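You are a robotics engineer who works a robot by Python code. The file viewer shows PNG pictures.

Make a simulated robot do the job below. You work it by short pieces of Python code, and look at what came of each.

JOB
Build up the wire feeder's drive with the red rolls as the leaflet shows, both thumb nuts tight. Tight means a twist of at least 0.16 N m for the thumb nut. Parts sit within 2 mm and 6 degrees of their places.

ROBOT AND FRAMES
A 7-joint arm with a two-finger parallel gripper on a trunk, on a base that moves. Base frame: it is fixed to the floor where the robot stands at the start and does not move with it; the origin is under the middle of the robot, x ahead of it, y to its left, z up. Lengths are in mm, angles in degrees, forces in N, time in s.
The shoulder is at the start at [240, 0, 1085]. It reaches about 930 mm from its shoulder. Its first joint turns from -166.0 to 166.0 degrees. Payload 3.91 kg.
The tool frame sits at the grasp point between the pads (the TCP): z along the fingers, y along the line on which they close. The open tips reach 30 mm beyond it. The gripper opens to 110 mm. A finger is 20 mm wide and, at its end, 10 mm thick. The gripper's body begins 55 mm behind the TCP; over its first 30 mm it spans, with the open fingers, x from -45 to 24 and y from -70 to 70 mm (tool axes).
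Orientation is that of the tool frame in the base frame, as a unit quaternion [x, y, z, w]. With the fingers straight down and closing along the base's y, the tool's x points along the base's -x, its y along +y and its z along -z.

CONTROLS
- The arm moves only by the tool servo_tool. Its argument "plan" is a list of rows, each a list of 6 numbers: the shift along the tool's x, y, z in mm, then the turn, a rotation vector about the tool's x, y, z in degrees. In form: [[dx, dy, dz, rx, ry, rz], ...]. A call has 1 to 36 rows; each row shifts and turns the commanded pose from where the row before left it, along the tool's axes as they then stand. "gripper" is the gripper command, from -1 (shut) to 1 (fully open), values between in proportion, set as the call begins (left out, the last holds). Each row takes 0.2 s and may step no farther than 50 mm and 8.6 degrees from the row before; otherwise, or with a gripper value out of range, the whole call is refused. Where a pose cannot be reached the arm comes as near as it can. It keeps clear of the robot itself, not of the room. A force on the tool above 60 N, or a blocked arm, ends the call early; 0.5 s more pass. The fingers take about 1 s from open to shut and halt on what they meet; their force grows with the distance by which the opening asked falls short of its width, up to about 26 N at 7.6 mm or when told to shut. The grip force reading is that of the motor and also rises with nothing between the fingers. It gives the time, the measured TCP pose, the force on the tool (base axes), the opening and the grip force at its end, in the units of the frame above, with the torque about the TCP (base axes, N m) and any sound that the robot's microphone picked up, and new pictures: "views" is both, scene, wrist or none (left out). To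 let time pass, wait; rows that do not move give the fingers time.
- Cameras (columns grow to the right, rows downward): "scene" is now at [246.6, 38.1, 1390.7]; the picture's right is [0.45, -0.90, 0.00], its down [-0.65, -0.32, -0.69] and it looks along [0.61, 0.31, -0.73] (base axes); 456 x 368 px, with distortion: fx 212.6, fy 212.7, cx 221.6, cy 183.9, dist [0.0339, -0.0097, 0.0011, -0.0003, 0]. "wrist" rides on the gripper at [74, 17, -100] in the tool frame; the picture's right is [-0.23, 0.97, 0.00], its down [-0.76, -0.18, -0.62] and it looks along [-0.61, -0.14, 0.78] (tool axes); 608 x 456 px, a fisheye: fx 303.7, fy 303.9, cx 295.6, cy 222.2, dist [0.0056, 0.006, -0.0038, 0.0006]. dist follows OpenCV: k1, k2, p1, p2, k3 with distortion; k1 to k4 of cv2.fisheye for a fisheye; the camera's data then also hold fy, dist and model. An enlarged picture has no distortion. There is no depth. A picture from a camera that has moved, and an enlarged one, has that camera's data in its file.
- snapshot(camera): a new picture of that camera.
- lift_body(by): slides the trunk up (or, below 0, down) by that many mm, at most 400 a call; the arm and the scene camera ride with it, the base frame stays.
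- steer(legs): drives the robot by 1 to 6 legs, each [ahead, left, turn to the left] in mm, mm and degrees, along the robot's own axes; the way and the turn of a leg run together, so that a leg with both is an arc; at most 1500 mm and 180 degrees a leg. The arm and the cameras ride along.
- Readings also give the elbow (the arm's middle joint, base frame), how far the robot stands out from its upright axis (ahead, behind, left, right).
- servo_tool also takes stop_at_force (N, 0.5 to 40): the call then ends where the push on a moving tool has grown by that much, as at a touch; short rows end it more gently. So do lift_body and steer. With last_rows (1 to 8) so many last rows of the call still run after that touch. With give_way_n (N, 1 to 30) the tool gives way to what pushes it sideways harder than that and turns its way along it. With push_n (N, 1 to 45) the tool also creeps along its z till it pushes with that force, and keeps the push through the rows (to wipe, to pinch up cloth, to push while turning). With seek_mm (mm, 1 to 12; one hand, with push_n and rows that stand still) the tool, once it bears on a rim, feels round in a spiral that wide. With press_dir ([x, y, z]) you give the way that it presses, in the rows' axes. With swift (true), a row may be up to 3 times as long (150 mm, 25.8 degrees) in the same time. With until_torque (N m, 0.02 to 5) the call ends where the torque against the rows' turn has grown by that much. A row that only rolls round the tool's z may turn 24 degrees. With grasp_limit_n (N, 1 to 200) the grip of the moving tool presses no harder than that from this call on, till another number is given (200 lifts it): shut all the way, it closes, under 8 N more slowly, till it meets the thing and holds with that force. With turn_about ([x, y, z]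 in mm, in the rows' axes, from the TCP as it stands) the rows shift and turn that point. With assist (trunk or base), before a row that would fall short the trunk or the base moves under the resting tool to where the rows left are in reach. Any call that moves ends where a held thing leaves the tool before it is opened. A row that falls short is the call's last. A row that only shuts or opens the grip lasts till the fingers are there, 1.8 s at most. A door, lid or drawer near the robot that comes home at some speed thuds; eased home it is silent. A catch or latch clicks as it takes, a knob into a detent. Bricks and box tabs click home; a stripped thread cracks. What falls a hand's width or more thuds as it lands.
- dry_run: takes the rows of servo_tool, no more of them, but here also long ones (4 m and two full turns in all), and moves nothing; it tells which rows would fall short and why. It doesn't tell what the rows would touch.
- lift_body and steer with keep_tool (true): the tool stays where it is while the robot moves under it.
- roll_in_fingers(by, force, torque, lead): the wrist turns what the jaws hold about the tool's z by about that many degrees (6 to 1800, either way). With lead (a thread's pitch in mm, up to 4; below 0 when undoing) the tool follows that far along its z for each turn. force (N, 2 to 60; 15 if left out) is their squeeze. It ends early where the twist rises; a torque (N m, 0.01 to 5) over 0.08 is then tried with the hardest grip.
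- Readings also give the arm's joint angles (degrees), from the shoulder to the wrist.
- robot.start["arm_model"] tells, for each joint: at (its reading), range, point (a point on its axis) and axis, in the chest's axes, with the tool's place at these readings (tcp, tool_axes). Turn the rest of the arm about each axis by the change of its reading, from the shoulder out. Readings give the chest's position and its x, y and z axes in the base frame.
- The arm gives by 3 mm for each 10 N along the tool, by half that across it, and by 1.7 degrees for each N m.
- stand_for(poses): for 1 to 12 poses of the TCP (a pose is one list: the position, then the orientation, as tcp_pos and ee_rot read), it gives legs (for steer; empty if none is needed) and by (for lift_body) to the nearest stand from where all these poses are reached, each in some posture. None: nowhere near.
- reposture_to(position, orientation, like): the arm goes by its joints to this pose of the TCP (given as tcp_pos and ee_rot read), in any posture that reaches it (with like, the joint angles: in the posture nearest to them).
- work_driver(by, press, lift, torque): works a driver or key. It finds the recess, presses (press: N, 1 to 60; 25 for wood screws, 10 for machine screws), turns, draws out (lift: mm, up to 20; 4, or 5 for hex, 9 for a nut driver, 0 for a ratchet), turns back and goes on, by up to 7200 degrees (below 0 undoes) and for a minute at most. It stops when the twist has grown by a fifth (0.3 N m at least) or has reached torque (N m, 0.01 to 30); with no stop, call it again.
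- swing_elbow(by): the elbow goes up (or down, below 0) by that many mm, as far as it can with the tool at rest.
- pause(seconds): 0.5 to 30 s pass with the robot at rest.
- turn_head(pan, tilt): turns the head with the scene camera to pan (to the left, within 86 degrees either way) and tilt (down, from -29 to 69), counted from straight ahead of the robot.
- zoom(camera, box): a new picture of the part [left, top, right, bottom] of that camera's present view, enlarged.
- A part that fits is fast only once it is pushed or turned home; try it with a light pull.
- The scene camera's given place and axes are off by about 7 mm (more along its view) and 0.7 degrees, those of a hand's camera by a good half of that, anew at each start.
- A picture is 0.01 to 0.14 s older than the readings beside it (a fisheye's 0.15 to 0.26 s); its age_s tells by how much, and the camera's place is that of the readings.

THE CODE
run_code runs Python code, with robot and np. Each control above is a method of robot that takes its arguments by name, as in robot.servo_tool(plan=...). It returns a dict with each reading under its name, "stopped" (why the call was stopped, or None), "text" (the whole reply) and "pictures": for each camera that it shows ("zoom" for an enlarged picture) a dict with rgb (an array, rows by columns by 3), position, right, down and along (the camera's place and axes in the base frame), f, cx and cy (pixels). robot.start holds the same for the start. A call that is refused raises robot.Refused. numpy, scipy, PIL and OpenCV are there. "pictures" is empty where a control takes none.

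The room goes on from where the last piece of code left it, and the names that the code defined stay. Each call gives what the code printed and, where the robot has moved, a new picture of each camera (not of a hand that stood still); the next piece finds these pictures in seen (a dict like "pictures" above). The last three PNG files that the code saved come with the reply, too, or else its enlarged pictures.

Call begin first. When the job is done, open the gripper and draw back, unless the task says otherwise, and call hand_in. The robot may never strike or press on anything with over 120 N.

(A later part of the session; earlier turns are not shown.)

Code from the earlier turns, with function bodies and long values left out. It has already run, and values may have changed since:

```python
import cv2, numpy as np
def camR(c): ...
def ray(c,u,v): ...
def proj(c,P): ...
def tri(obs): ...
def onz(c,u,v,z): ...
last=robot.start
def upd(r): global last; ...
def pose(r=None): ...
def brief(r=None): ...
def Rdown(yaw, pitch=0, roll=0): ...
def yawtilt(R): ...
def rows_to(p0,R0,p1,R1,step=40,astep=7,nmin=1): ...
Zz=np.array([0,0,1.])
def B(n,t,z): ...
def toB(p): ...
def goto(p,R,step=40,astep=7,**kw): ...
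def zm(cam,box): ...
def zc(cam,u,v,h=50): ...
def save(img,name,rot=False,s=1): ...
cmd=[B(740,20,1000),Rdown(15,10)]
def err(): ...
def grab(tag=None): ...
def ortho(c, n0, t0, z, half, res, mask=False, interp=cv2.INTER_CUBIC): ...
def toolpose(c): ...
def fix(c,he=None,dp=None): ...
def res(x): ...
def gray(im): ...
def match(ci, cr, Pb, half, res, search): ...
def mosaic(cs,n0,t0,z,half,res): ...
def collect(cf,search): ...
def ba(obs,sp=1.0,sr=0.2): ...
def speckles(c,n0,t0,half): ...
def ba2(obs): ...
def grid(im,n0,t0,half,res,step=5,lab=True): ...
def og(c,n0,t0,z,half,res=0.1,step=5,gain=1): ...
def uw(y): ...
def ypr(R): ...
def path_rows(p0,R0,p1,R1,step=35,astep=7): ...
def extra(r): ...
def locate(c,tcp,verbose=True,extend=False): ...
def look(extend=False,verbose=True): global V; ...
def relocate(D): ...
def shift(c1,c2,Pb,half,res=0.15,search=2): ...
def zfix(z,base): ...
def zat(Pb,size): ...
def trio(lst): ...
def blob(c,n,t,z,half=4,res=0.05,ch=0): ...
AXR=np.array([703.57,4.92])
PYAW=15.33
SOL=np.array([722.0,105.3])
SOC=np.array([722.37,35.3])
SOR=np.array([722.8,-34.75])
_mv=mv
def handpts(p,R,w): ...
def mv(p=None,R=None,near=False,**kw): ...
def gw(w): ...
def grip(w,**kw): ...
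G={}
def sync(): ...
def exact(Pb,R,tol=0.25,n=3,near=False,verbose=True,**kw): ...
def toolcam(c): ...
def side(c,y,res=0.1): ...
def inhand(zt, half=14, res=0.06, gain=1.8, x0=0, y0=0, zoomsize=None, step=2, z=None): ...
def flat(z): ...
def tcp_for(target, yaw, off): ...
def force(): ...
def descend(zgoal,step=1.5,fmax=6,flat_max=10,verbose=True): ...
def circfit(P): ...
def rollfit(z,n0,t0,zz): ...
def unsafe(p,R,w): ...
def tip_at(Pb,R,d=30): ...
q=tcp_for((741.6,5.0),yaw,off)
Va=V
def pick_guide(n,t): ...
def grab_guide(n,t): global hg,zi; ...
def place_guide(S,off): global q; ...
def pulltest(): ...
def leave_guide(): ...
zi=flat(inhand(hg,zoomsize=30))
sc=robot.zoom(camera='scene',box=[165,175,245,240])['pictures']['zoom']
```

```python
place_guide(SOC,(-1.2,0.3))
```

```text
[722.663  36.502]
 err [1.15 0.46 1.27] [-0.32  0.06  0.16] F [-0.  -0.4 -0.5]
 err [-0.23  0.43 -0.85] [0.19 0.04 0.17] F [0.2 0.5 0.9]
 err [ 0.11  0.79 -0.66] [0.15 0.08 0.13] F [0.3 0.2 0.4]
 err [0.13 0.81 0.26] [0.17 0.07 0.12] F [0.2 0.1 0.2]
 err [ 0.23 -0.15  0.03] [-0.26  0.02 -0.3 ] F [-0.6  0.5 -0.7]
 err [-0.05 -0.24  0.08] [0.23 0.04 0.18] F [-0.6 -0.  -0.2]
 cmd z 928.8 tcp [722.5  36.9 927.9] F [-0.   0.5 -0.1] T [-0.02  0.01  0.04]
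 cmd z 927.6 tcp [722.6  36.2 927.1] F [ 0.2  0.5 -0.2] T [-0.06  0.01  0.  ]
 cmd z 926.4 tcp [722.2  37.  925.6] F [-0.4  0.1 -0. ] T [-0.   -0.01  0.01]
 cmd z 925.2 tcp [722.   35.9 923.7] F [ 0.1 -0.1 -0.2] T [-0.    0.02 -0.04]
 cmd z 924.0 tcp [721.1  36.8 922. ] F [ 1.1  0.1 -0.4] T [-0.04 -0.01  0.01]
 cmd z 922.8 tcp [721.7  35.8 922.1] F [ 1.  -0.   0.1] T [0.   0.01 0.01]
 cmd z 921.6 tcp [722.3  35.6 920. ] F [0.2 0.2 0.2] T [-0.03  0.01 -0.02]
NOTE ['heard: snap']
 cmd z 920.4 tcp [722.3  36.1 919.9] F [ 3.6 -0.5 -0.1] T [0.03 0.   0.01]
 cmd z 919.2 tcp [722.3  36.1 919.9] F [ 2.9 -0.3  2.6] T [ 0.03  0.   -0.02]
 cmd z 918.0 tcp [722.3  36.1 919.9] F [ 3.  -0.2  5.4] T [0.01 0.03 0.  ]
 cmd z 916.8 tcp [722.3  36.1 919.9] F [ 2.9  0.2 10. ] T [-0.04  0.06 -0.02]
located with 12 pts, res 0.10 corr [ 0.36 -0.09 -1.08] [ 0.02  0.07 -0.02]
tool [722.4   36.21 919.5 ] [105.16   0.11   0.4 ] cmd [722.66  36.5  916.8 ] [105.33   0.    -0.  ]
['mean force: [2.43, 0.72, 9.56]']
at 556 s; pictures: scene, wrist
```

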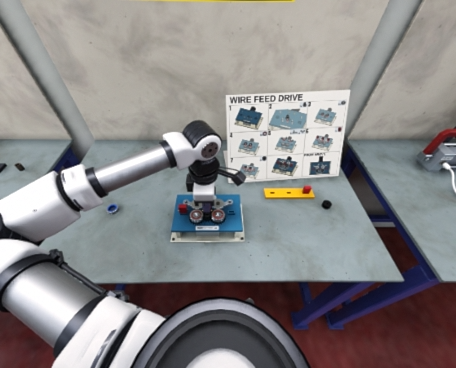

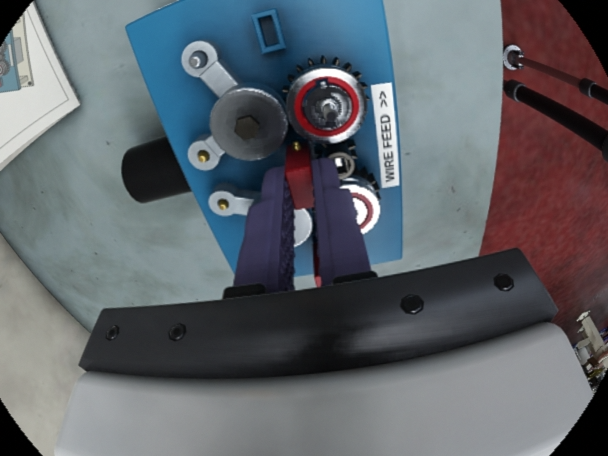

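```python
_mv(B(*q,919),None);leave_guide()
mv(B(815,-302.6,975),step=30);mv(B(845.4,-302.6,925))
exact((845.4,-302.6,880),Rdown(PYAW+90),n=1,tol=0.6,step=12)
z=zat((845.4,-302.6,835),26);save(og(z,845.4,-302.6,840,16,0.06,2,1.2),'c.png')
sc=grab_guide(845.4,-302.6)
mv(B(722,-35,975),step=30);look()
zi=flat(inhand(hg,zoomsize=30))
save(og(zi,0,0,-hg,(16,12),0.06,2,1.3),'b.png')
```

```text
t 558.4 p [688.5 221.8 920. ] yaw/tilt [105.11   0.2    0.3 ] F [-0.6, -1.0, 0.5] T [-0.01, -0.02, 0.0] w 20.1 gf 0.2 stop None
 err [-0.58 -1.96 -0.83] [0.21 0.   0.23] F [-0.1  0.9  0. ]
 err [-0.16  0.26 -0.6 ] [-0.28 -0.05 -0.29] F [-0.7 -0.2  0. ]
 err [-0.18  0.39  0.07] [-0.29  0.01 -0.27] F [-0.2 -0.1  0. ]
located with 10 pts, res 0.29 corr [ 0.22 -0.96  0.24] [-0.02 -0.02 -0.16]
tool [ 845.22 -301.88  858.92] [105.57  -0.02  -0.32] cmd [ 845.4 -302.6  859. ] [105.33   0.    -0.  ]
t 572.4 p [893.9 -72.  858.3] yaw/tilt [105.69  -0.04  -0.32] F [0.4, -0.7, -0.6] T [-0.02, -0.02, -0.01] w 11.1 gf 25.8 stop None
located with 11 pts, res 0.29 corr [ 0.19 -0.88  0.66] [-0.03 -0.1  -0.14]
tool [ 845.19 -301.8   859.34] [105.59   0.01  -0.25] cmd [ 845.4 -302.6  859. ] [105.33   0.    -0.  ]
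top is 19.343124173773504 beyond the TCP
[-0.4  0.2  0.1] [ 2.   0.3 -0.6] [ 0.1 -0.4 -0.3] [-0.2 -0.3 -0.1] [-0.3  0.1  0.1] located with 16 pts, res 0.13 corr [ 0.76 -0.31  0.4 ] [ 0.02  0.11 -0.01]
tool [720.02 -34.39 977.09] [105.66  -0.01  -0.36] cmd [722. -35. 975.] [105.33   0.    -0.  ]
at 582 s; pictures: scene, wrist, c.png, b.png
```

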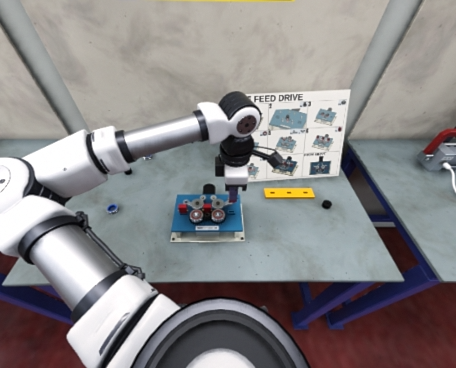

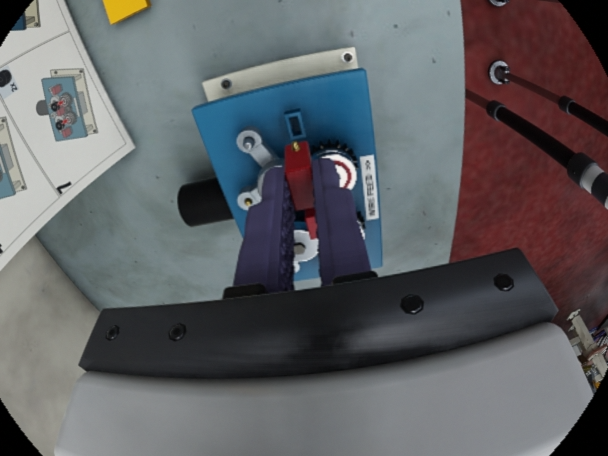

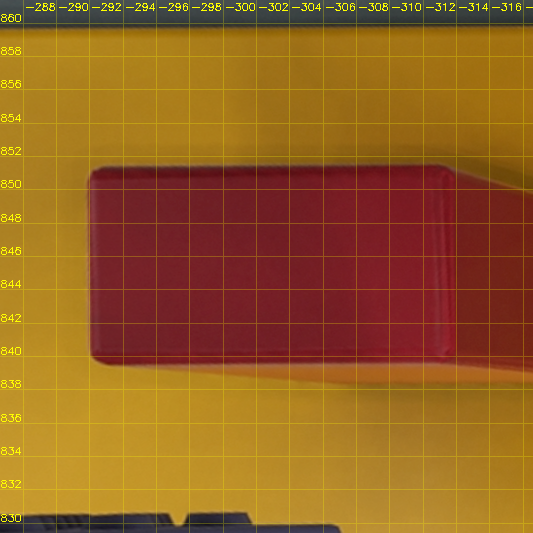

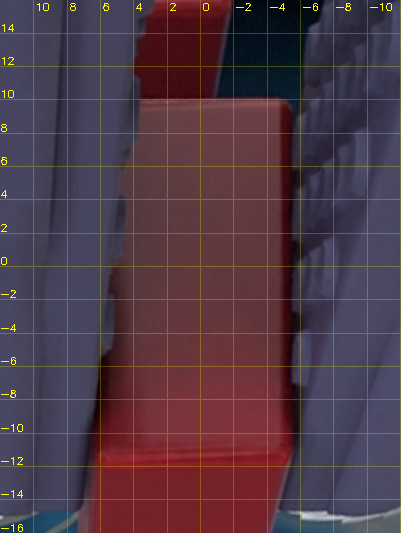

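```python
place_guide(SOR,(-1.05,0.3))
```

```text
[723.094 -33.698]
OFF by (array([-3.609,  1.898, -0.5  ]), array([-0.252,  0.048, -0.357]))
 err [-1.69  1.29  0.38] [-0.36 -0.03 -0.32] F [-0.2 -0.7 -0.7]
 err [-0.44 -0.06  0.34] [0.18 0.   0.19] F [ 0.2 -0.6  0.5]
 err [ 0.11 -0.07  0.46] [ 0.15 -0.03  0.19] F [ 0.6 -0.3 -0.4]
 cmd z 928.8 tcp [723.8 -33.7 928.4] F [ 0.4  0.4 -0.4] T [-0.02  0.06  0.  ]
 cmd z 927.6 tcp [721.7 -32.8 927.5] F [-0.1 -0.3  0.2] T [-0.02  0.04  0.  ]
 cmd z 926.4 tcp [722.9 -34.  926.2] F [ 0.  -0.1 -0.2] T [-0.02  0.01  0.04]
 cmd z 925.2 tcp [722.6 -33.6 925.2] F [-0.8  0.7  0.5] T [0.03 0.03 0.02]
 cmd z 924.0 tcp [722.6 -33.5 925. ] F [-1.5  0.1  0.6] T [-0.04  0.05  0.01]
 cmd z 922.8 tcp [722.  -33.4 923.9] F [ 0.1  0.3 -0.1] T [0.01 0.02 0.  ]
 cmd z 921.6 tcp [721.2 -34.1 922.9] F [0.4 0.2 0.1] T [ 0.    0.   -0.05]
 cmd z 920.4 tcp [722.5 -33.8 920.1] F [-1.9 -0.   0.2] T [0.03 0.15 0.02]
NOTE ['heard: snap']
 cmd z 919.2 tcp [722.5 -34.2 917.4] F [-3.2  0.2  0.4] T [-0.03  0.2  -0.03]
 cmd z 918.0 tcp [722.4 -34.1 917.4] F [-2.6  0.   3. ] T [-0.01  0.18 -0.05]
 cmd z 916.8 tcp [722.4 -34.1 917.4] F [-2.9  0.4  5.6] T [ 0.01  0.14 -0.03]
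 cmd z 915.6 tcp [722.4 -34.1 917.4] F [-3.   0.2  7.5] T [ 0.03  0.19 -0.03]
located with 13 pts, res 0.10 corr [ 0.42 -0.22  0.52] [-0.02 -0.03  0.04]
tool [723.06 -33.62 919.16] [105.16   0.06  -0.08] cmd [723.09 -33.7  915.6 ] [105.33   0.    -0.  ]
['mean force: [-2.81, -0.59, 7.44]']
at 598 s; pictures: scene, wrist
```

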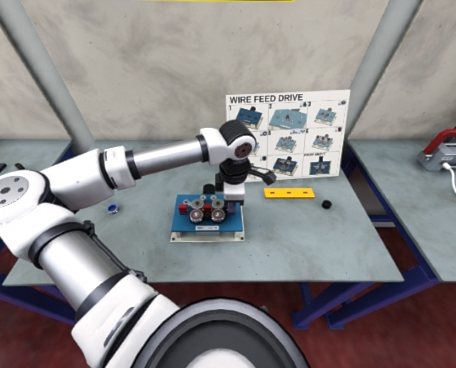

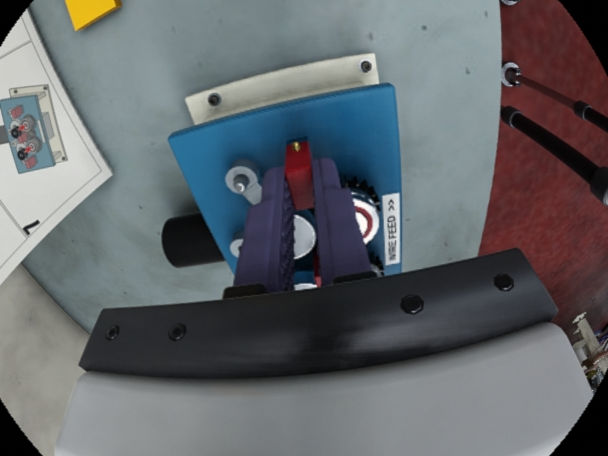

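```python
_mv(B(*q,918.5),None);leave_guide();grip(70)
mv(B(715,35,975),Rdown(15,0));look()
ZA=zat((715,35,890),95)
save(og(ZA,722,35,899.8,(20,90),0.13,5,1.2),'c.png')
print(toB(onz(Va,133,134,818)))
mv(B(790,-350,965));mv(B(830,-360,905),Rdown(15,0));look(extend=True)
n1=toB(onz(Va,133,134,818));G['N1a']=zat((n1[0],n1[1],810),24)
mv(B(n1[0],n1[1],890),Rdown(105,0));look(extend=True);G['N1b']=zat((n1[0],n1[1],810),24)
save(np.vstack([np.hstack([og(G[k],n1[0],n1[1],z,20,0.08,2,2.2) for z in (814,820)]) for k in('N1a','N1b')]),'a.png')
```

```text
t 600.4 p [706.6 154.  917.4] yaw/tilt [105.11   0.07  -0.09] F [0.3, -0.1, 0.6] T [0.03, 0.0, 0.0] w 20.0 gf 0.1 stop None
located with 28 pts, res 0.13 corr [ 0.56 -0.39 -0.55] [ 0.01 -0.01 -0.03]
tool [715.23  34.9  974.91] [14.8  -0.39  0.17] cmd [715.  35. 975.] [15.  0. -0.]
[ 794.406 -358.685  818.   ]
located with 7 pts, res 0.09 corr [ 0.46 -0.39 -0.91] [ 0.01 -0.03 -0.01]
tool [ 829.28 -360.14  907.83] [14.79 -0.42  0.05] cmd [ 830. -360.  905.] [15.  0. -0.]
located with 9 pts, res 0.11 corr [ 0.2  -0.07 -0.58] [ 0.01 -0.08 -0.05]
tool [ 794.41 -359.79  890.26] [104.88   0.11   0.5 ] cmd [ 794.41 -358.68  890.  ] [105.   0.  -0.]
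at 617 s; pictures: scene, wrist, c.png, a.png
```

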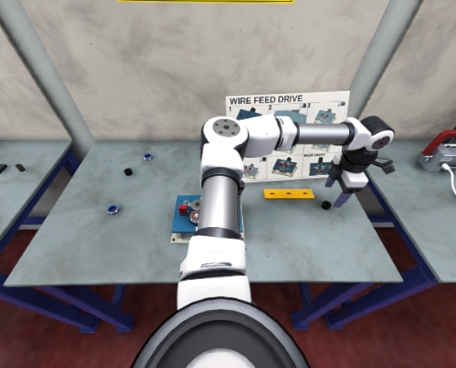

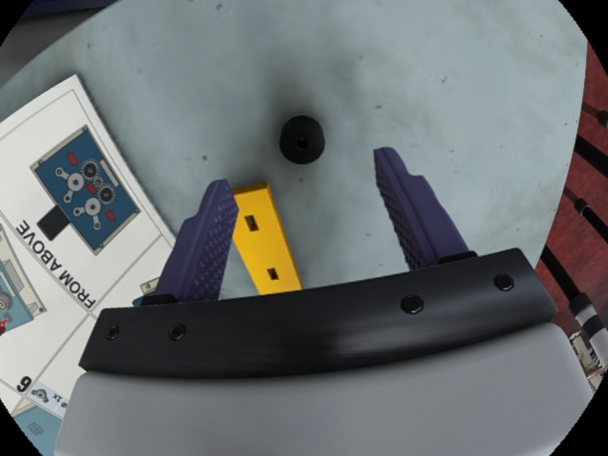

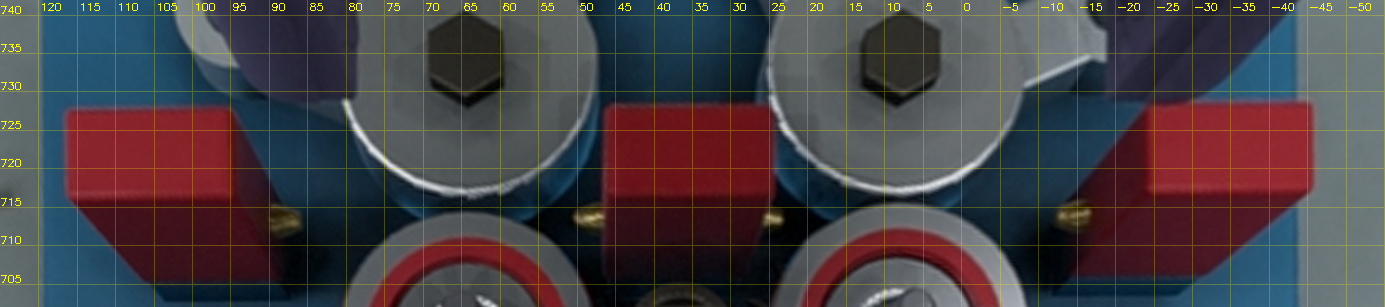

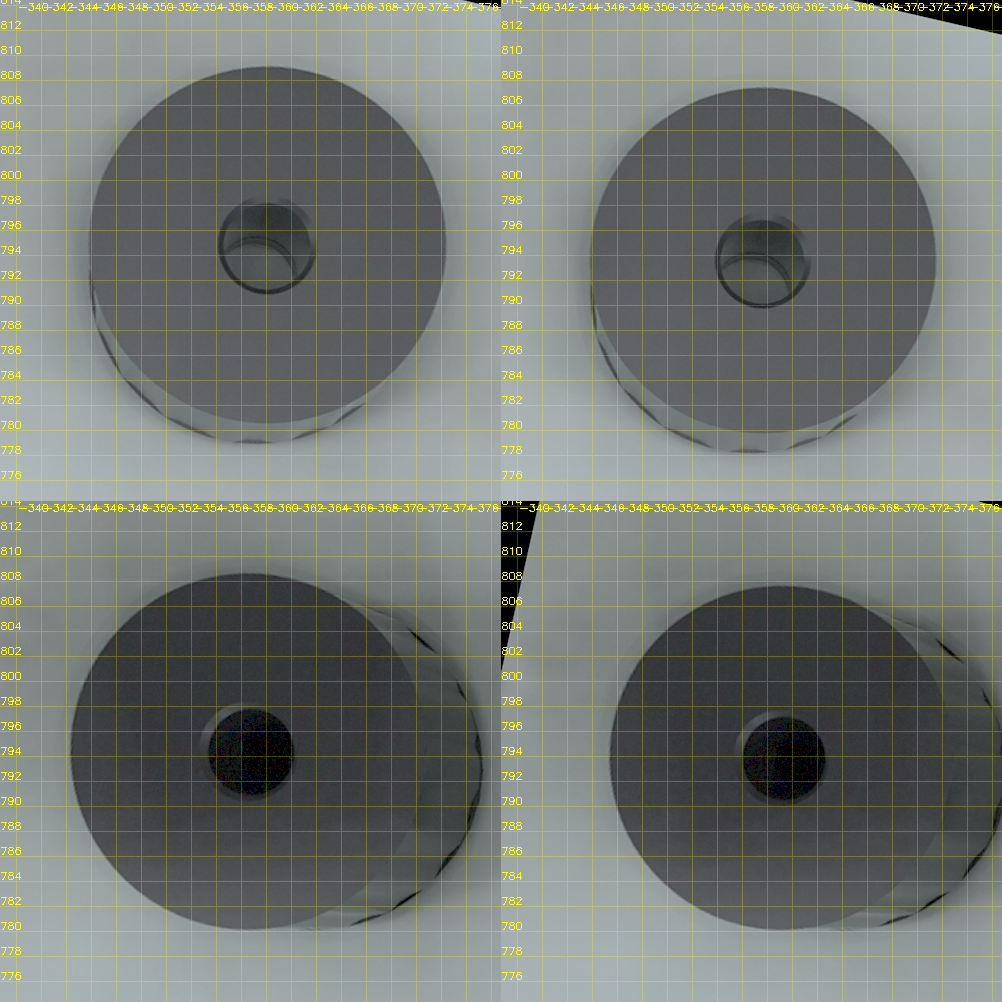

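```python
def unsafe(p,R,w):
    q=handpts(p,R,w);n,t,z=q.T
    a=((n>645)&(n<808)&(t>-85)&(t<150)&(z<892))|((n>670)&(n<750)&(t>-60)&(t<130)&(z<920))
    b=(n>790)&(n<880)&(t>0)&(t<70)&(z<870)
    c=(z<800.5)
    d=(t<-25+0.168*(n-896))&(t>-450)&(z<1100)&(n>875+0.168*(-37-t)+(z-800)*0.5)
    return 'plate' if a.any() else 'motor' if b.any() else 'bench' if c.any() else 'leaflet' if d.any() else None
grip(44)
exact((794.15,-357.9,855),Rdown(112),n=2,tol=0.4,step=10)
z=zat((794,-358,812),24);a=og(z,794,-358,817,18,0.07,2,2.2)
mv(B(794.15,-357.9,836),step=6,near=True);look()
grip(0);brief();look()
hb=V['tool'][0][2]-800;print(hb)
mv(cmd[0]+B(0,0,30),step=10);mv(B(780,-357.9,975));mv(B(703.5,5,975),step=30);look()
zi=flat(inhand(hb-17,zoomsize=28))
save(np.hstack([a,og(zi,0,0,-(hb-17),18,0.07,2,2.2)]),'b.png')
```

```text
 err [ 0.48 -0.56 -0.26] [0.45 0.15 0.28] F [ 0.4  0.6 -0.2]
 err [-0.15 -0.42 -0.32] [-0.09  0.13 -0.24] F [-0.1 -0.3  0.1]
 err [-0.24 -0.57  0.72] [-0.04  0.06 -0.22] F [-0.6  0.8  0.3]
located with 5 pts, res 0.07 corr [-0.1  -1.13 -0.14] [-0.02 -0.07  0.01]
tool [ 794.99 -358.37  835.74] [112.23   0.08  -0.05] cmd [ 794.15 -357.9   836.  ] [112.   0.  -0.]
t 624.9 p [ 860.6 -139.6  836. ] yaw/tilt [112.17   0.06  -0.1 ] F [0.7, -0.2, 1.0] T [-0.03, 0.03, -0.02] w 26.3 gf 26.1 stop None
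located with 6 pts, res 0.15 corr [-0.23 -0.92 -0.49] [-0.01 -0.05  0.02]
tool [ 794.8  -358.15  835.49] [112.24   0.07  -0.07] cmd [ 794.15 -357.9   836.  ] [112.   0.  -0.]
35.49272259063639
located with 15 pts, res 0.08 corr [-0.25 -0.28  0.03] [ 0.02  0.01 -0.01]
tool [703.11   4.62 977.5 ] [112.22  -0.07  -0.14] cmd [703.5   5.  975. ] [112.   0.  -0.]
at 631 s; pictures: scene, wrist, b.png
```

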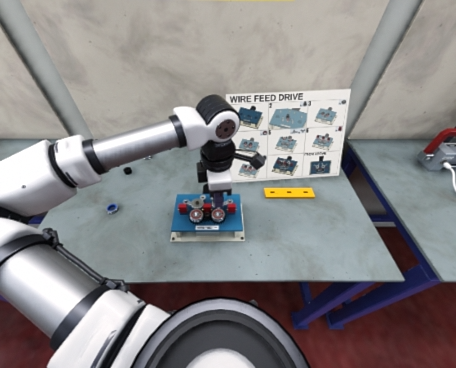

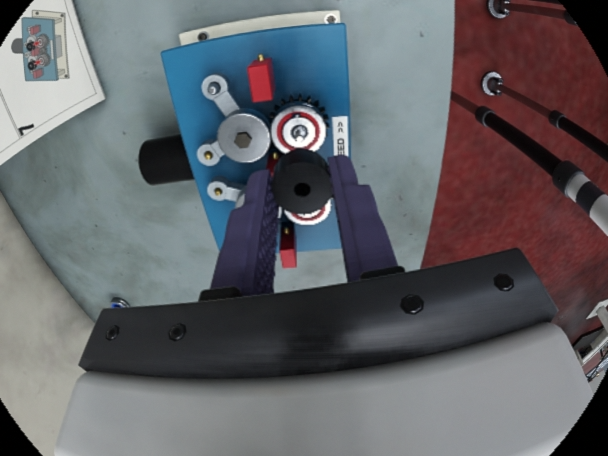

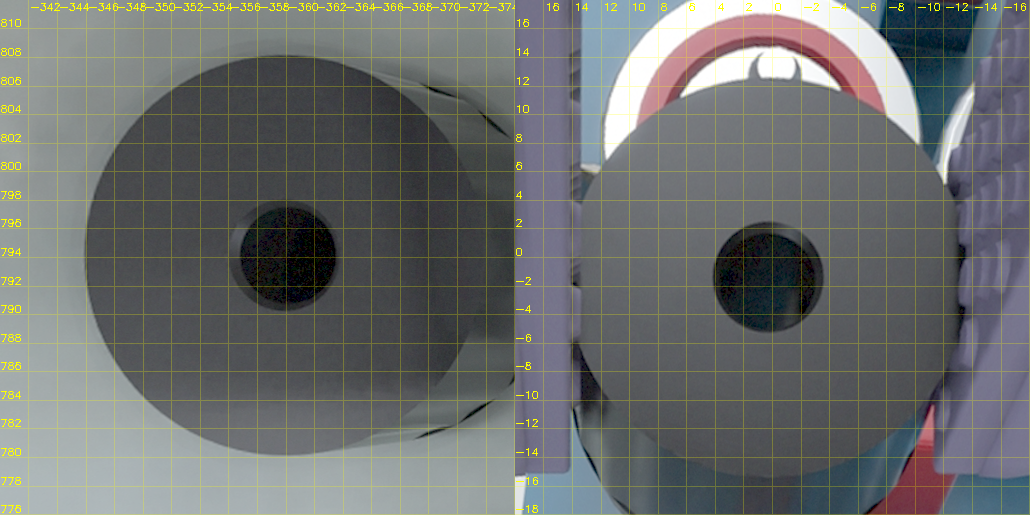

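```python
save(np.hstack([og(zi,0,0,-(hb-14),18,0.06,2,2.2),og(zi,0,0,-hb,18,0.06,2,2.2)]),'b.png')
sc=robot.zoom(camera='scene',box=[190,170,250,225])['pictures']['zoom'];save(sc['rgb'],'a.png',s=2)
save((255*(zi['rgb']/255.)**0.5),'c.png')
```

```text
at 631 s; pictures: b.png, a.png, c.png
```

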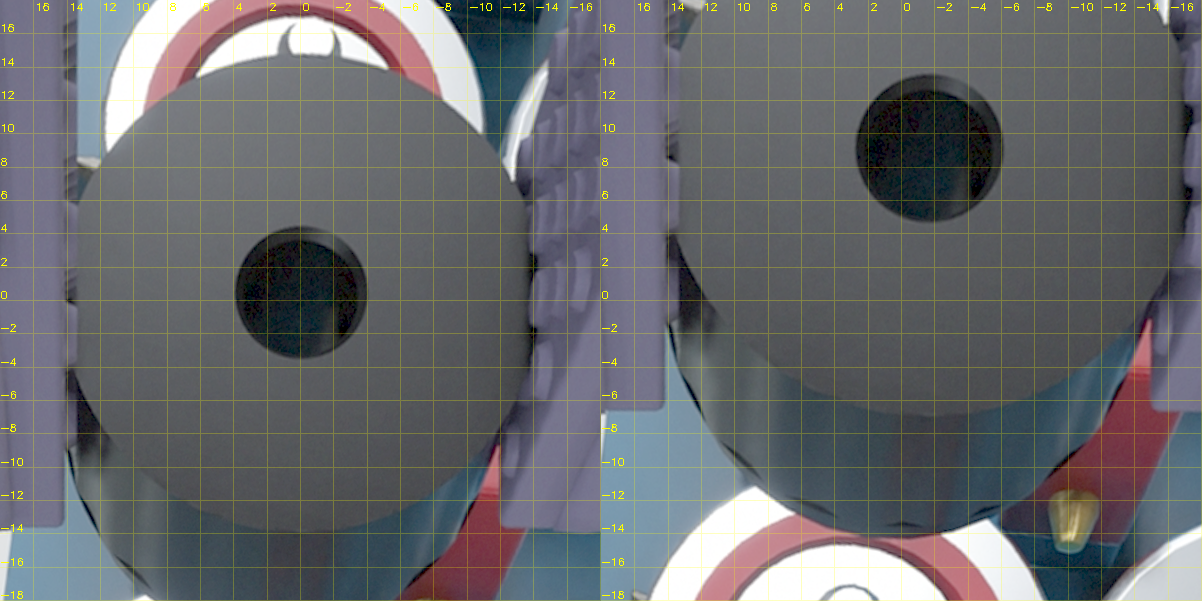

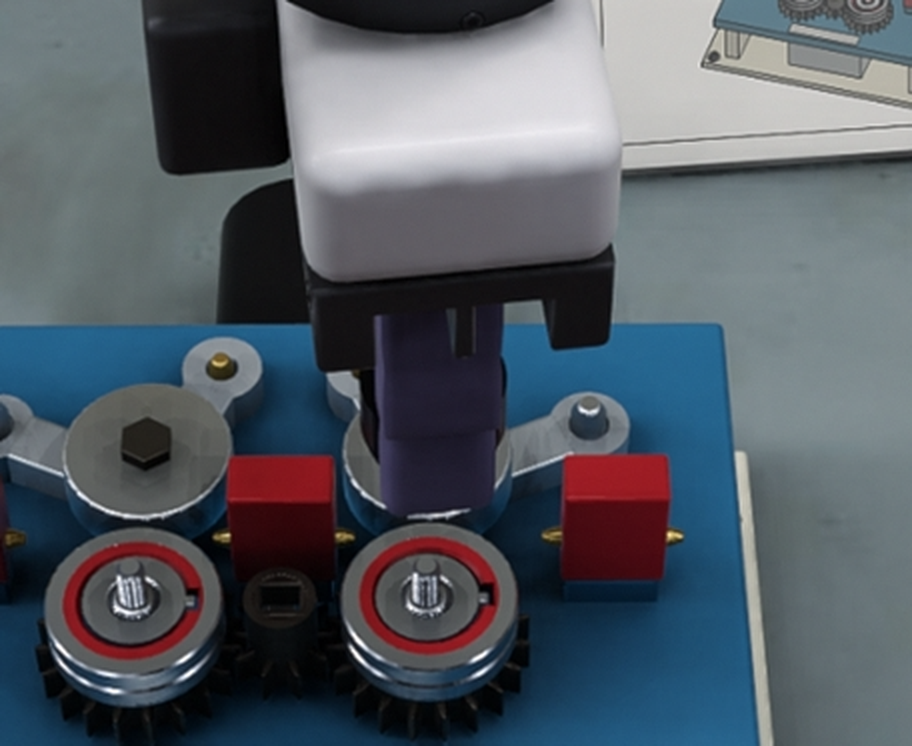

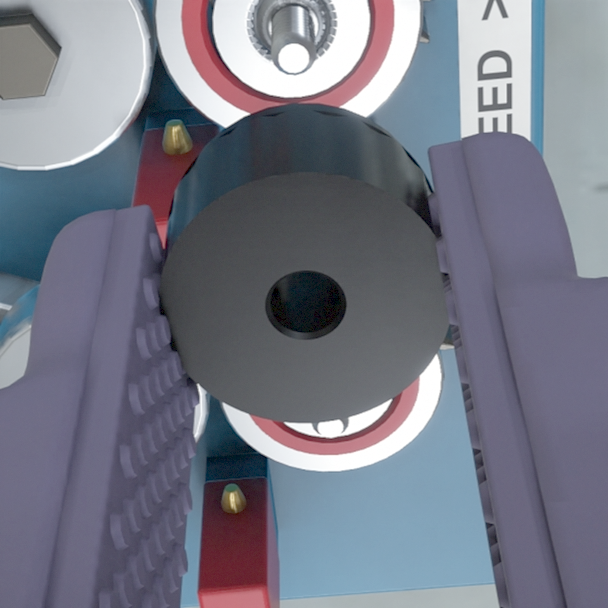

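```python
yaw=114
q=tcp_for(AXR,yaw,(-0.1,0.15));print(q)
mv(B(*q,955),Rdown(yaw),near=True,step=10)
exact((*q,944),Rdown(yaw),near=True,step=4,n=1,tol=0.5)
ok=descend(937,2,4,verbose=False)
exact((*q,935),Rdown(yaw),near=True,n=3,tol=0.3)
descend(918,1.0,3);look();print(extra(last))
```

```text
[703.703   5.042]
 err [ 0.68 -0.36  1.38] [-0.21 -0.05 -0.01] F [ 0.5 -0.7  0. ]
 err [ 0.55 -0.42  0.31] [-0.17 -0.06  0.01] F [ 0.2 -0.9  0.2]
 err [0.9  0.18 0.75] [-0.21 -0.05  0.01] F [-0.8 -0.2 -0.5]
 err [-0.33  0.17 -0.3 ] [0.26 0.06 0.02] F [ 0.4 -0.6 -0.2]
 err [-0.3   0.2  -0.27] [0.28 0.05 0.03] F [1.4 0.  0.1]
 err [ 0.85  0.42 -0.2 ] [-0.21  0.01 -0.  ] F [ 0.3  0.6 -0.3]
 cmd z 934.0 tcp [703.8   5.4 934.5] F [-0.  -0.3 -0.5] T [ 0.03  0.   -0.04]
 cmd z 933.0 tcp [704.4   5.2 932.4] F [ 0.1  0.2 -0.2] T [ 0.01  0.04 -0.02]
 cmd z 932.0 tcp [702.2   4.1 932.5] F [ 0.2  0.1 -0.3] T [-0.02 -0.   -0.06]
 cmd z 931.0 tcp [703.1   5.7 930.6] F [-0.1  0.1 -0.1] T [0.03 0.02 0.  ]
 cmd z 930.0 tcp [703.3   6.  929.1] F [ 0.3 -0.1 -0.2] T [ 0.02 -0.01 -0.01]
 cmd z 929.0 tcp [703.9   5.4 930.5] F [-1.2  1.2  1.7] T [ 0.02  0.08 -0.01]
 cmd z 928.0 tcp [703.2   6.2 928.5] F [-1.1  2.4  3. ] T [0.14 0.   0.  ]
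 cmd z 927.0 tcp [703.6   5.5 927.3] F [-0.4  1.5  0.1] T [ 0.01  0.02 -0.02]
 cmd z 926.0 tcp [704.4   5.8 925.9] F [-0.7  3.1  0.7] T [ 0.08  0.03 -0.01]
 cmd z 925.0 tcp [703.    5.4 924.7] F [-0.9  3.6 -0.3] T [0.01 0.02 0.01]
 cmd z 924.0 tcp [703.    5.4 924.7] F [-0.3  3.6  2.5] T [0.08 0.02 0.  ]
 cmd z 923.0 tcp [702.9   5.5 924.7] F [-0.4  3.6  5.1] T [0.05 0.02 0.04]
located with 13 pts, res 0.09 corr [-0.14  0.6  -0.5 ] [ 0.05 -0.   -0.05]
tool [703.44   5.96 924.77] [114.02  -0.25  -0.09] cmd [703.7    5.04 923.  ] [114.   0.  -0.]
['mean force: [-1.1, 2.9, 4.89]']
at 651 s; pictures: scene, wrist
```

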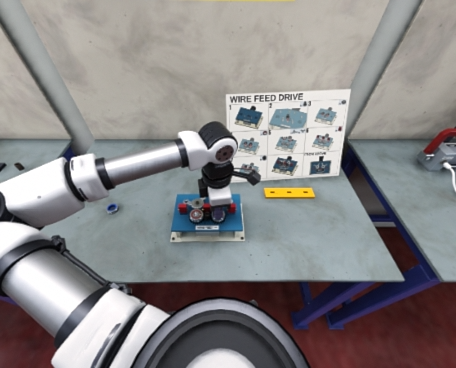

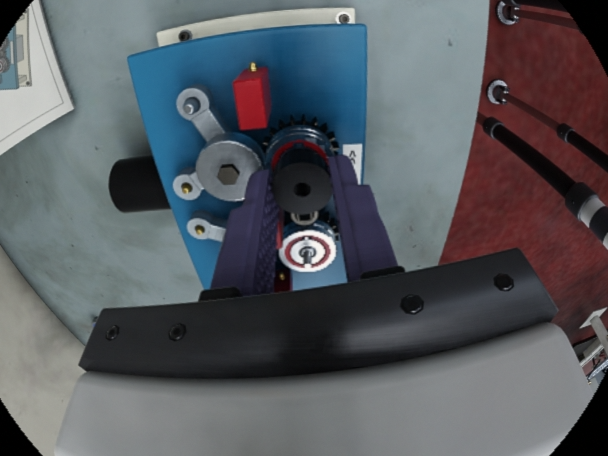

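```python
def turn(S,y1,off,dz=0,step=8,tmax=0.1,verbose=True):
    y0=ypr(cmd[1])[0];z0=cmd[0][2];n=int(np.ceil(abs(y1-y0)/step))
    for i in range(1,n+1):
        y=y0+(y1-y0)*i/n
        _mv(B(*tcp_for(S,y,off),z0+dz*i/n),Rdown(y),astep=8.3,settle=2)
        F=force();T=last['ft_torque']
        if verbose: print(' yaw %.1f (%.1f)'%(y,ypr(pose()[1])[0]),'z %.1f/%.1f'%(cmd[0][2],last['tcp_pos'][2]),'F',np.round(F,1),'Tz',T[2],'w',last['width'])
        if T[2]>tmax or np.hypot(*F[:2])>9 or last['stopped']: return False
    return True
turn(AXR,20,(-0.9,0.15),dz=0);look()
```

```text
yaw 106.2 (106.1) z 923.0/924.7 F [-3.2  3.4  4.6] Tz 0.01 w 26.3
 yaw 98.3 (98.4) z 923.0/924.7 F [-2.6  3.2  4.8] Tz 0.02 w 26.3
 yaw 90.5 (90.8) z 923.0/924.7 F [0.9 0.9 5.4] Tz 0.04 w 26.3
 yaw 82.7 (82.8) z 923.0/922.7 F [-0.2  0.6  5. ] Tz 0.04 w 26.3
 yaw 74.8 (74.9) z 923.0/922.7 F [-0.   0.1  2.3] Tz 0.05 w 26.3
 yaw 67.0 (67.3) z 923.0/922.7 F [ 0.3 -0.1  2.5] Tz 0.06 w 26.3
 yaw 59.2 (59.3) z 923.0/922.7 F [ 3.2 -0.9  5.4] Tz 0.02 w 26.3
 yaw 51.3 (51.4) z 923.0/922.6 F [ 3.2 -1.2  4.8] Tz 0.02 w 26.3
 yaw 43.5 (43.7) z 923.0/923.8 F [ 2.4 -0.4  4.5] Tz 0.0 w 26.3
 yaw 35.7 (36.0) z 923.0/923.8 F [ 1.9 -0.2  4.6] Tz 0.02 w 26.3
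 yaw 27.8 (28.1) z 923.0/923.8 F [ 2.4 -0.5  5. ] Tz 0.02 w 26.3
 yaw 20.0 (20.0) z 923.0/923.7 F [ 3.1 -0.5  6.2] Tz 0.06 w 26.3
located with 25 pts, res 0.10 corr [ 0.09 -0.04  0.17] [-0.02  0.06 -0.  ]
tool [704.92   4.65 924.59] [20.06 -0.05 -0.01] cmd [704.48   4.85 923.  ] [20.  0. -0.]
at 660 s; pictures: scene, wrist
```

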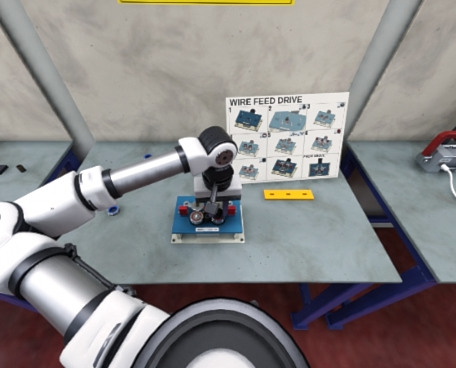

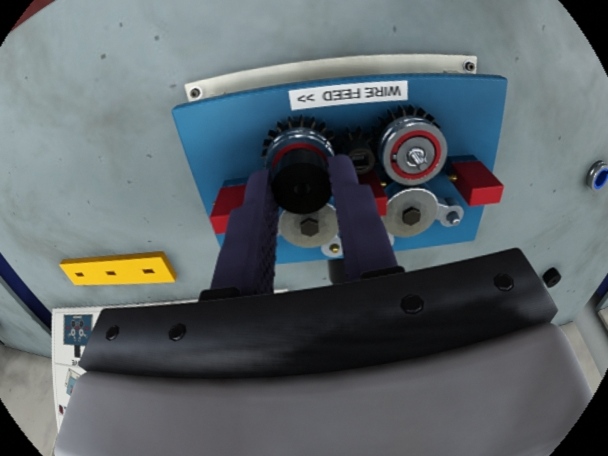

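```python
def nut_height(S):
    # height of the nut's top from where its bore appears, the stud's place being known
    z=zat((*S,900),22);res=0.05;im=cv2.GaussianBlur(gray(ortho(z,*S,900,9,res)),(0,0),2)
    return z,im
def stroke(S,ya,yb,zhold,push=1.2,tmax=0.1,verbose=False,shot=False):
    global LOG,SHOT
    _mv(B(*tcp_for(S,ypr(cmd[1])[0],(0,0)),zhold),None)
    grip(33.5)
    _mv(B(*S,zhold),Rdown(ya),astep=8);F=force()
    if np.linalg.norm(F)>3: print('force while open',F)
    look(verbose=False);e=toB(V['tool'][0])-np.r_[S,zhold]
    if shot: SHOT=zat((*S,900),24)
    if np.linalg.norm(e[:2])>0.5 or abs(e[2])>0.6:
        cmd[0]=cmd[0]+B(*(0.7*e));_mv(B(*S,zhold),None)
    grip(0);w=last['width']
    _mv(B(*S,zhold-push),None)
    LOG=[];y0=ya;n=int(np.ceil(abs(yb-ya)/8));ok=True
    for i in range(1,n+1):
        y=ya+(yb-ya)*i/n
        _mv(None,Rdown(y),astep=8.3,settle=1)
        F=toB(last['contact_force']);T=last['ft_torque'][2];LOG.append([y,*F,T])
        if T>tmax or np.hypot(*F[:2])>9 or last['stopped']: ok=False;break
    L=np.array(LOG);print('stroke e',np.round(e,1),'w',w,'F',np.round(L[:,1:4].mean(0),1),'Tz',L[:,4])
    return ok
zh=924.3;shots=[]
for i in range(4):
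    ok=stroke(AXR,114,20,zh,shot=True);shots.append(og(SHOT,*AXR,902,9,0.06,2,2.2));zh-=0.25
    if not ok:break
save(np.hstack(shots),'a.png')
```

```text
stroke e [ 0.1 -0.   0.1] w 26.5 F [ 1.  -0.5  2.5] Tz [0.02 0.01 0.03 0.   0.04 0.   0.   0.03 0.01 0.02 0.02 0.03]
stroke e [ 0.1 -0.1  0.1] w 26.6 F [ 1.2 -0.3  2.6] Tz [ 0.04  0.04  0.04  0.03  0.    0.02  0.03  0.03  0.04 -0.02  0.    0.01]
stroke e [0.1 0.1 0.2] w 27.0 F [ 0.7 -0.3  3.8] Tz [0.01 0.04 0.03 0.04 0.   0.03 0.02 0.03 0.01 0.02 0.06 0.02]
stroke e [-0.5  0.6 -0.2] w 26.8 F [ 0.3 -0.   2.8] Tz [ 0.02  0.01  0.05 -0.03  0.02  0.02  0.05  0.01 -0.01  0.01  0.03  0.04]
at 715 s; pictures: scene, wrist, a.png
```

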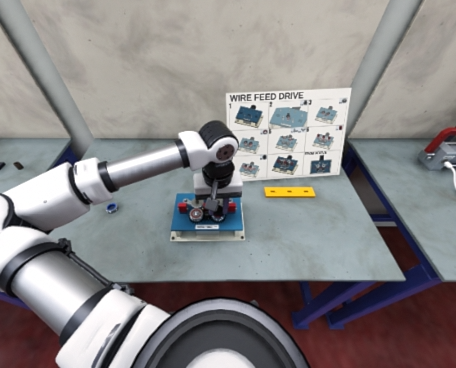

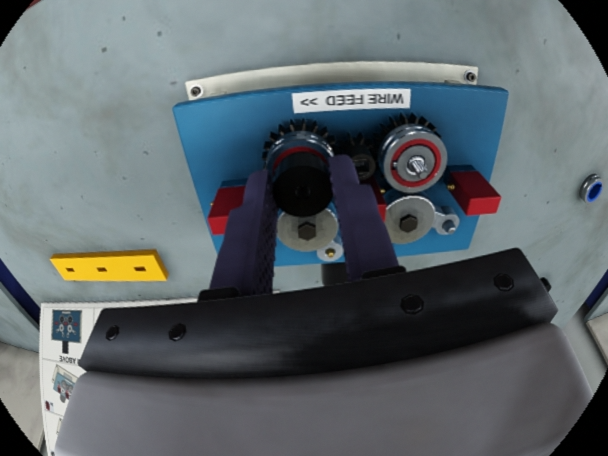

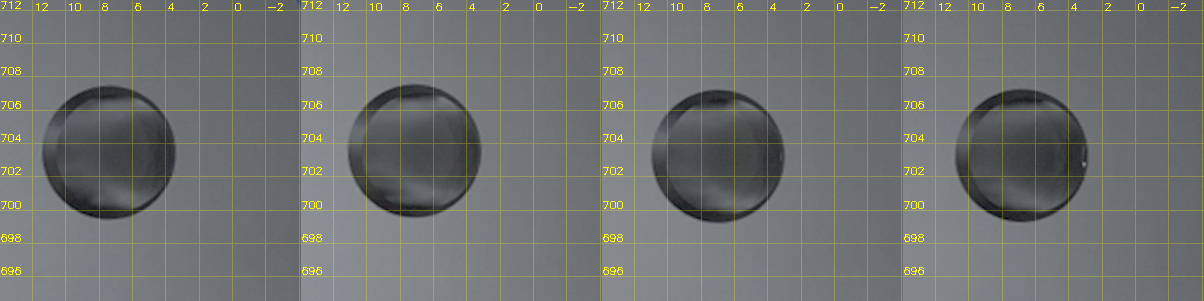

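```python
shots=[]
for i in range(8):
    ok=stroke(AXR,114,20,zh,shot=True);shots.append(og(SHOT,*AXR,902,9,0.06,2,2.2))
    if not ok:break
    zh=max(zh-0.28,920)
save(np.hstack(shots),'a.png');print(zh,ok)
```

```text
stroke e [-0.3 -0.2 -0.1] w 26.6 F [0.4 1.  2.9] Tz [-0.01  0.01  0.03  0.    0.03  0.04  0.03  0.02  0.04 -0.01  0.01  0.  ]
stroke e [0.6 0.2 0.2] w 26.7 F [0.5 1.9 3.8] Tz [ 0.02  0.01  0.01  0.    0.01  0.02  0.03  0.03 -0.01  0.06  0.04  0.04]
stroke e [-0.  -0.3 -0.3] w 26.3 F [0.2 0.1 2.7] Tz [ 0.04  0.02  0.    0.03  0.04  0.05  0.03  0.03  0.01 -0.01  0.03 -0.01]
stroke e [-0.1 -0.6 -0.6] w 26.3 F [0.2 0.2 2.9] Tz [-0.02  0.03  0.04  0.02  0.09  0.02  0.03  0.02  0.05  0.04  0.    0.02]
stroke e [-0.3  0.1  0.4] w 26.5 F [2.2 0.  2.7] Tz [0.02 0.04 0.   0.06 0.01 0.05 0.02 0.02 0.04 0.03 0.   0.04]
stroke e [-0.3 -0.   0.6] w 26.8 F [1.7 0.5 3.2] Tz [ 0.02  0.04  0.04  0.01  0.03  0.01  0.    0.02  0.03  0.01  0.   -0.01]
stroke e [-0.  -0.2  0.4] w 26.7 F [ 0.6 -0.   2.7] Tz [ 0.04 -0.01  0.03  0.02  0.04  0.02  0.01 -0.01  0.    0.05  0.03  0.01]
stroke e [-0.5  0.2  0.8] w 26.4 F [0.5 0.2 2.9] Tz [-0.01  0.02  0.03  0.02  0.05 -0.04 -0.02  0.05  0.05  0.04  0.    0.01]
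921.0600000000002 True
at 829 s; pictures: scene, wrist
```

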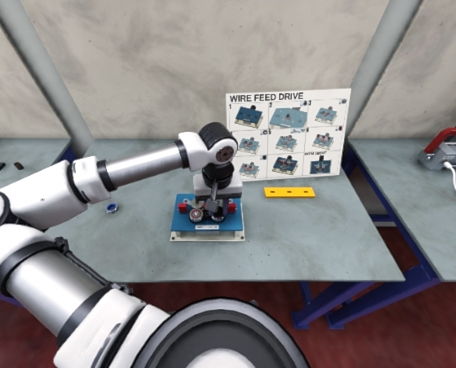

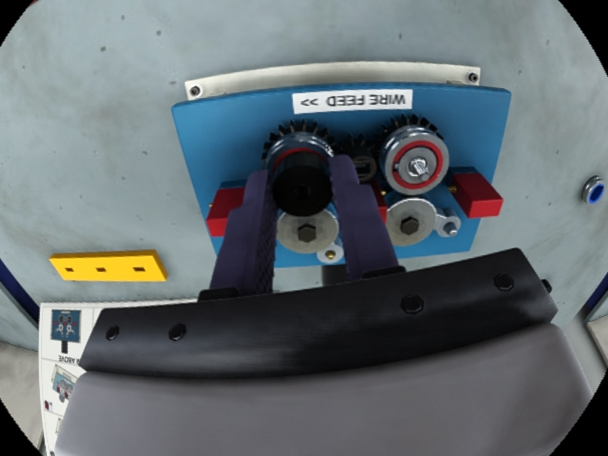

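```python
def bore(z,S):
    res=0.05;im=cv2.GaussianBlur(gray(ortho(z,*S,902,9,res)),(0,0),2);c=int(9/res)
    g=np.hypot(cv2.Sobel(im,cv2.CV_32F,1,0),cv2.Sobel(im,cv2.CV_32F,0,1))
    k=np.zeros((171,171),np.float32);cv2.circle(k,(85,85),79,1,3)
    M=cv2.filter2D(np.minimum(g,np.percentile(g,97)),-1,k);M[:85]=0;M[-85:]=0;M[:,:85]=0;M[:,-85:]=0
    y,x=np.unravel_index(M.argmax(),M.shape);P=np.array([S[0]+(c-y)*res,S[1]+(c-x)*res,902])
    o=toB(z['position']);d=P-o;s=((S-o[:2])@d[:2])/(d[:2]@d[:2]);return round(o[2]+s*d[2],2)
print('top',bore(SHOT,AXR))
for i in range(10):
    ok=stroke(AXR,114,20,zh,shot=True);print('top',bore(SHOT,AXR))
    if not ok:break
    zh=max(zh-0.28,920)
print(zh,ok,ypr(cmd[1]))
save(np.hstack(shots[::2]+[og(SHOT,*AXR,902,9,0.06,2,2.2)]),'z%d.png'%int(last['time_s']))
```

```text
top 902.92
stroke e [ 0.3  0.1 -1. ] w 26.9 F [2.7 0.6 2.5] Tz [0.03 0.04 0.05 0.   0.04 0.03 0.04 0.03 0.04 0.04 0.02 0.02]
top 902.53
stroke e [-0.8 -0.4  0.1] w 26.8 F [ 0.4 -0.8  2.4] Tz [ 0.03  0.04  0.04  0.03  0.05  0.03  0.03  0.02  0.   -0.01  0.02  0.01]
top 902.37
stroke e [ 0.8 -0.2  0.5] w 26.3 F [-1.1 -0.5  4.6] Tz [0.13]
top 902.23
920.5000000000002 False [106.167   0.     -0.   ]
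at 866 s; pictures: scene, wrist, z865.png
```

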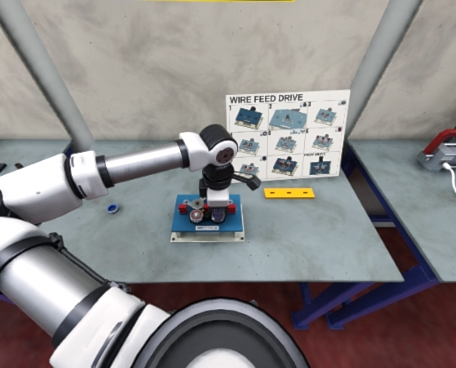

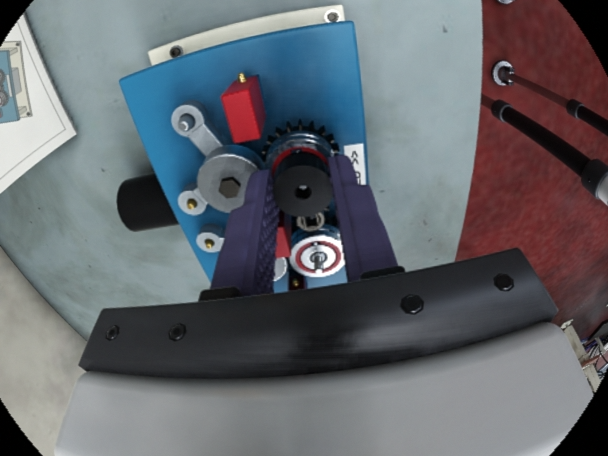

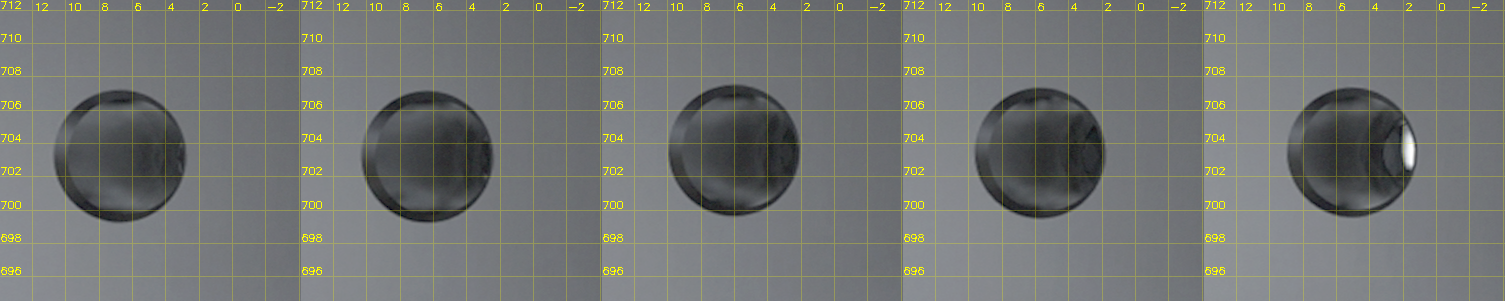

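```python
def tz(n=5):
    v=[]
    for i in range(n):
        r=upd(robot.pause(seconds=0.5));v.append(r['ft_torque'][2])
        x=[l for l in extra(r) if 'mean' not in l]
        if x:print(x)
    return float(np.mean(v))
def tighten(ymin,goal=0.23,step=1.5):
    t=tz();print('start',round(t,3))
    while t<goal:
        y=ypr(cmd[1])[0]-step
        if y<ymin: print('end of stroke');break
        _mv(None,Rdown(y),settle=1);t0=last['ft_torque'][2];t=tz(4)
        print(' yaw %.1f (%.1f)'%(y,ypr(pose()[1])[0]),'Tz',t0,round(t,3),'F',np.round(force(),1),'w',last['width'])
    return t
tighten(85)
```

```text
start 0.064
 yaw 104.7 (105.0) Tz 0.12 0.085 F [-0.9 -0.3  5.1] w 26.3
 yaw 103.2 (103.2) Tz 0.12 0.103 F [-0.3 -0.3  2.6] w 26.3
 yaw 101.7 (101.9) Tz 0.1 0.108 F [ 2.5 -0.7  4.8] w 26.3
 yaw 100.2 (100.4) Tz 0.14 0.12 F [ 2.5 -3.3  5.1] w 26.3
 yaw 98.7 (99.1) Tz 0.16 0.13 F [ 2.8 -3.3  5.3] w 26.3
 yaw 97.2 (97.3) Tz 0.16 0.145 F [-0.1 -2.8  4.8] w 26.3
 yaw 95.7 (96.0) Tz 0.2 0.158 F [-0.1 -3.3  5.3] w 26.3
 yaw 94.2 (94.3) Tz 0.2 0.16 F [-0.1 -3.2  5.4] w 26.3
 yaw 92.7 (93.1) Tz 0.2 0.175 F [-0.3 -2.8  2.5] w 26.3
 yaw 91.2 (91.5) Tz 0.23 0.183 F [-1.2 -2.6  2.4] w 26.4
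 yaw 89.7 (90.3) Tz 0.25 0.247 F [ 2.4 -2.6  5. ] w 26.4
at 896 s; pictures: scene, wrist
```

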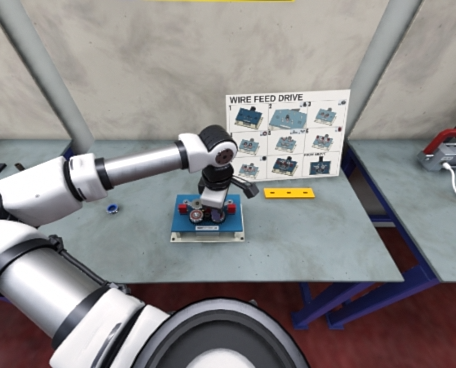

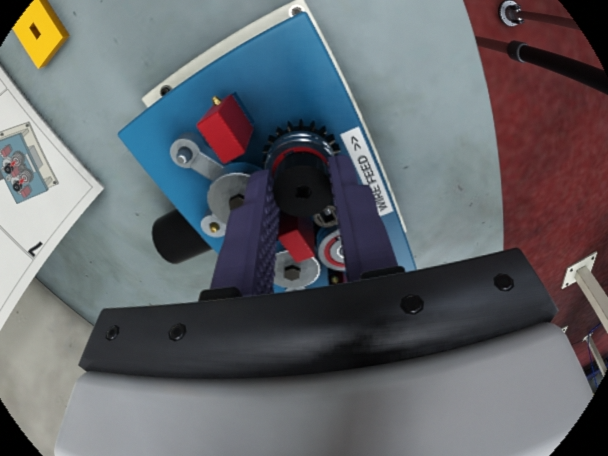

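```python
print(tz(6))
_mv(B(*AXR,zh),None);grip(34);brief();print(tz(4))
mv(B(*AXR,945),near=True,step=8);mv(B(*AXR,975),near=True);grip(44)
print(toB(onz(seen['scene'],127,170,817)))
mv(B(900,330,975),Rdown(188),step=30);mv(B(925,370,905));look(extend=True);print(last['joint angles'])
```

```text
0.25333333333333335
t 901.2 p [678.2 186.1 921.2] yaw/tilt [89.84 -0.24 -0.24] F [-0.2, 1.0, 0.0] T [0.02, 0.0, 0.01] w 34.2 gf 0.1 stop None
-0.0175
[953.966 361.101 817.   ]
located with 20 pts, res 0.11 corr [0.15 0.53 0.  ] [ 0.12  0.   -0.11]
tool [924.46 370.26 905.17] [187.77  -0.12   0.22] cmd [925. 370. 905.] [188.   0.  -0.]
[-57.7, 94.9, 96.1, 49.7, 82.4, 88.6, 15.4]
at 912 s; pictures: scene, wrist
```

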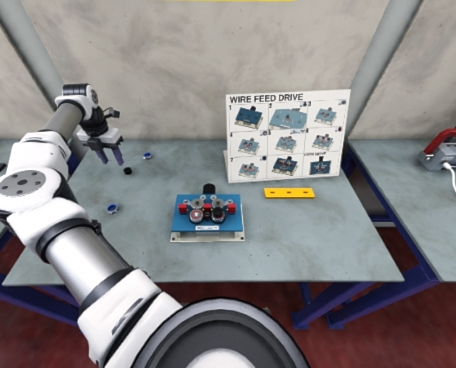

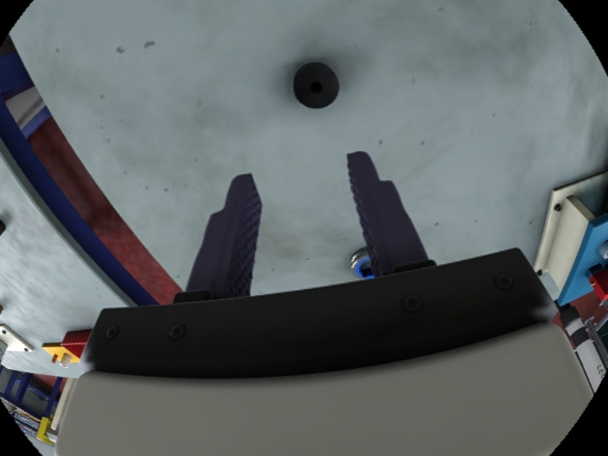

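```python
n2=toB(onz(V,316,88,816.7));print(n2)
za=zat((*n2[:2],812),24)
exact((*n2[:2],856),Rdown(190),n=2,tol=0.4,step=12)
zb=zat((*n2[:2],812),24)
save(np.hstack([og(z,*n2[:2],816.7,18,0.07,2,2.2) for z in(za,zb)]),'nutA.png')
```

```text
[950.778 350.794 816.7  ]
 err [-0.69  1.26 -0.31] [ 0.01 -0.22  0.14] F [-0.3 -0.3 -0.1]
 err [ 0.23  0.09 -0.26] [ 0.08 -0.17  0.14] F [ 0.  -0.3  0. ]
at 915 s; pictures: scene, wrist, nutA.png
```

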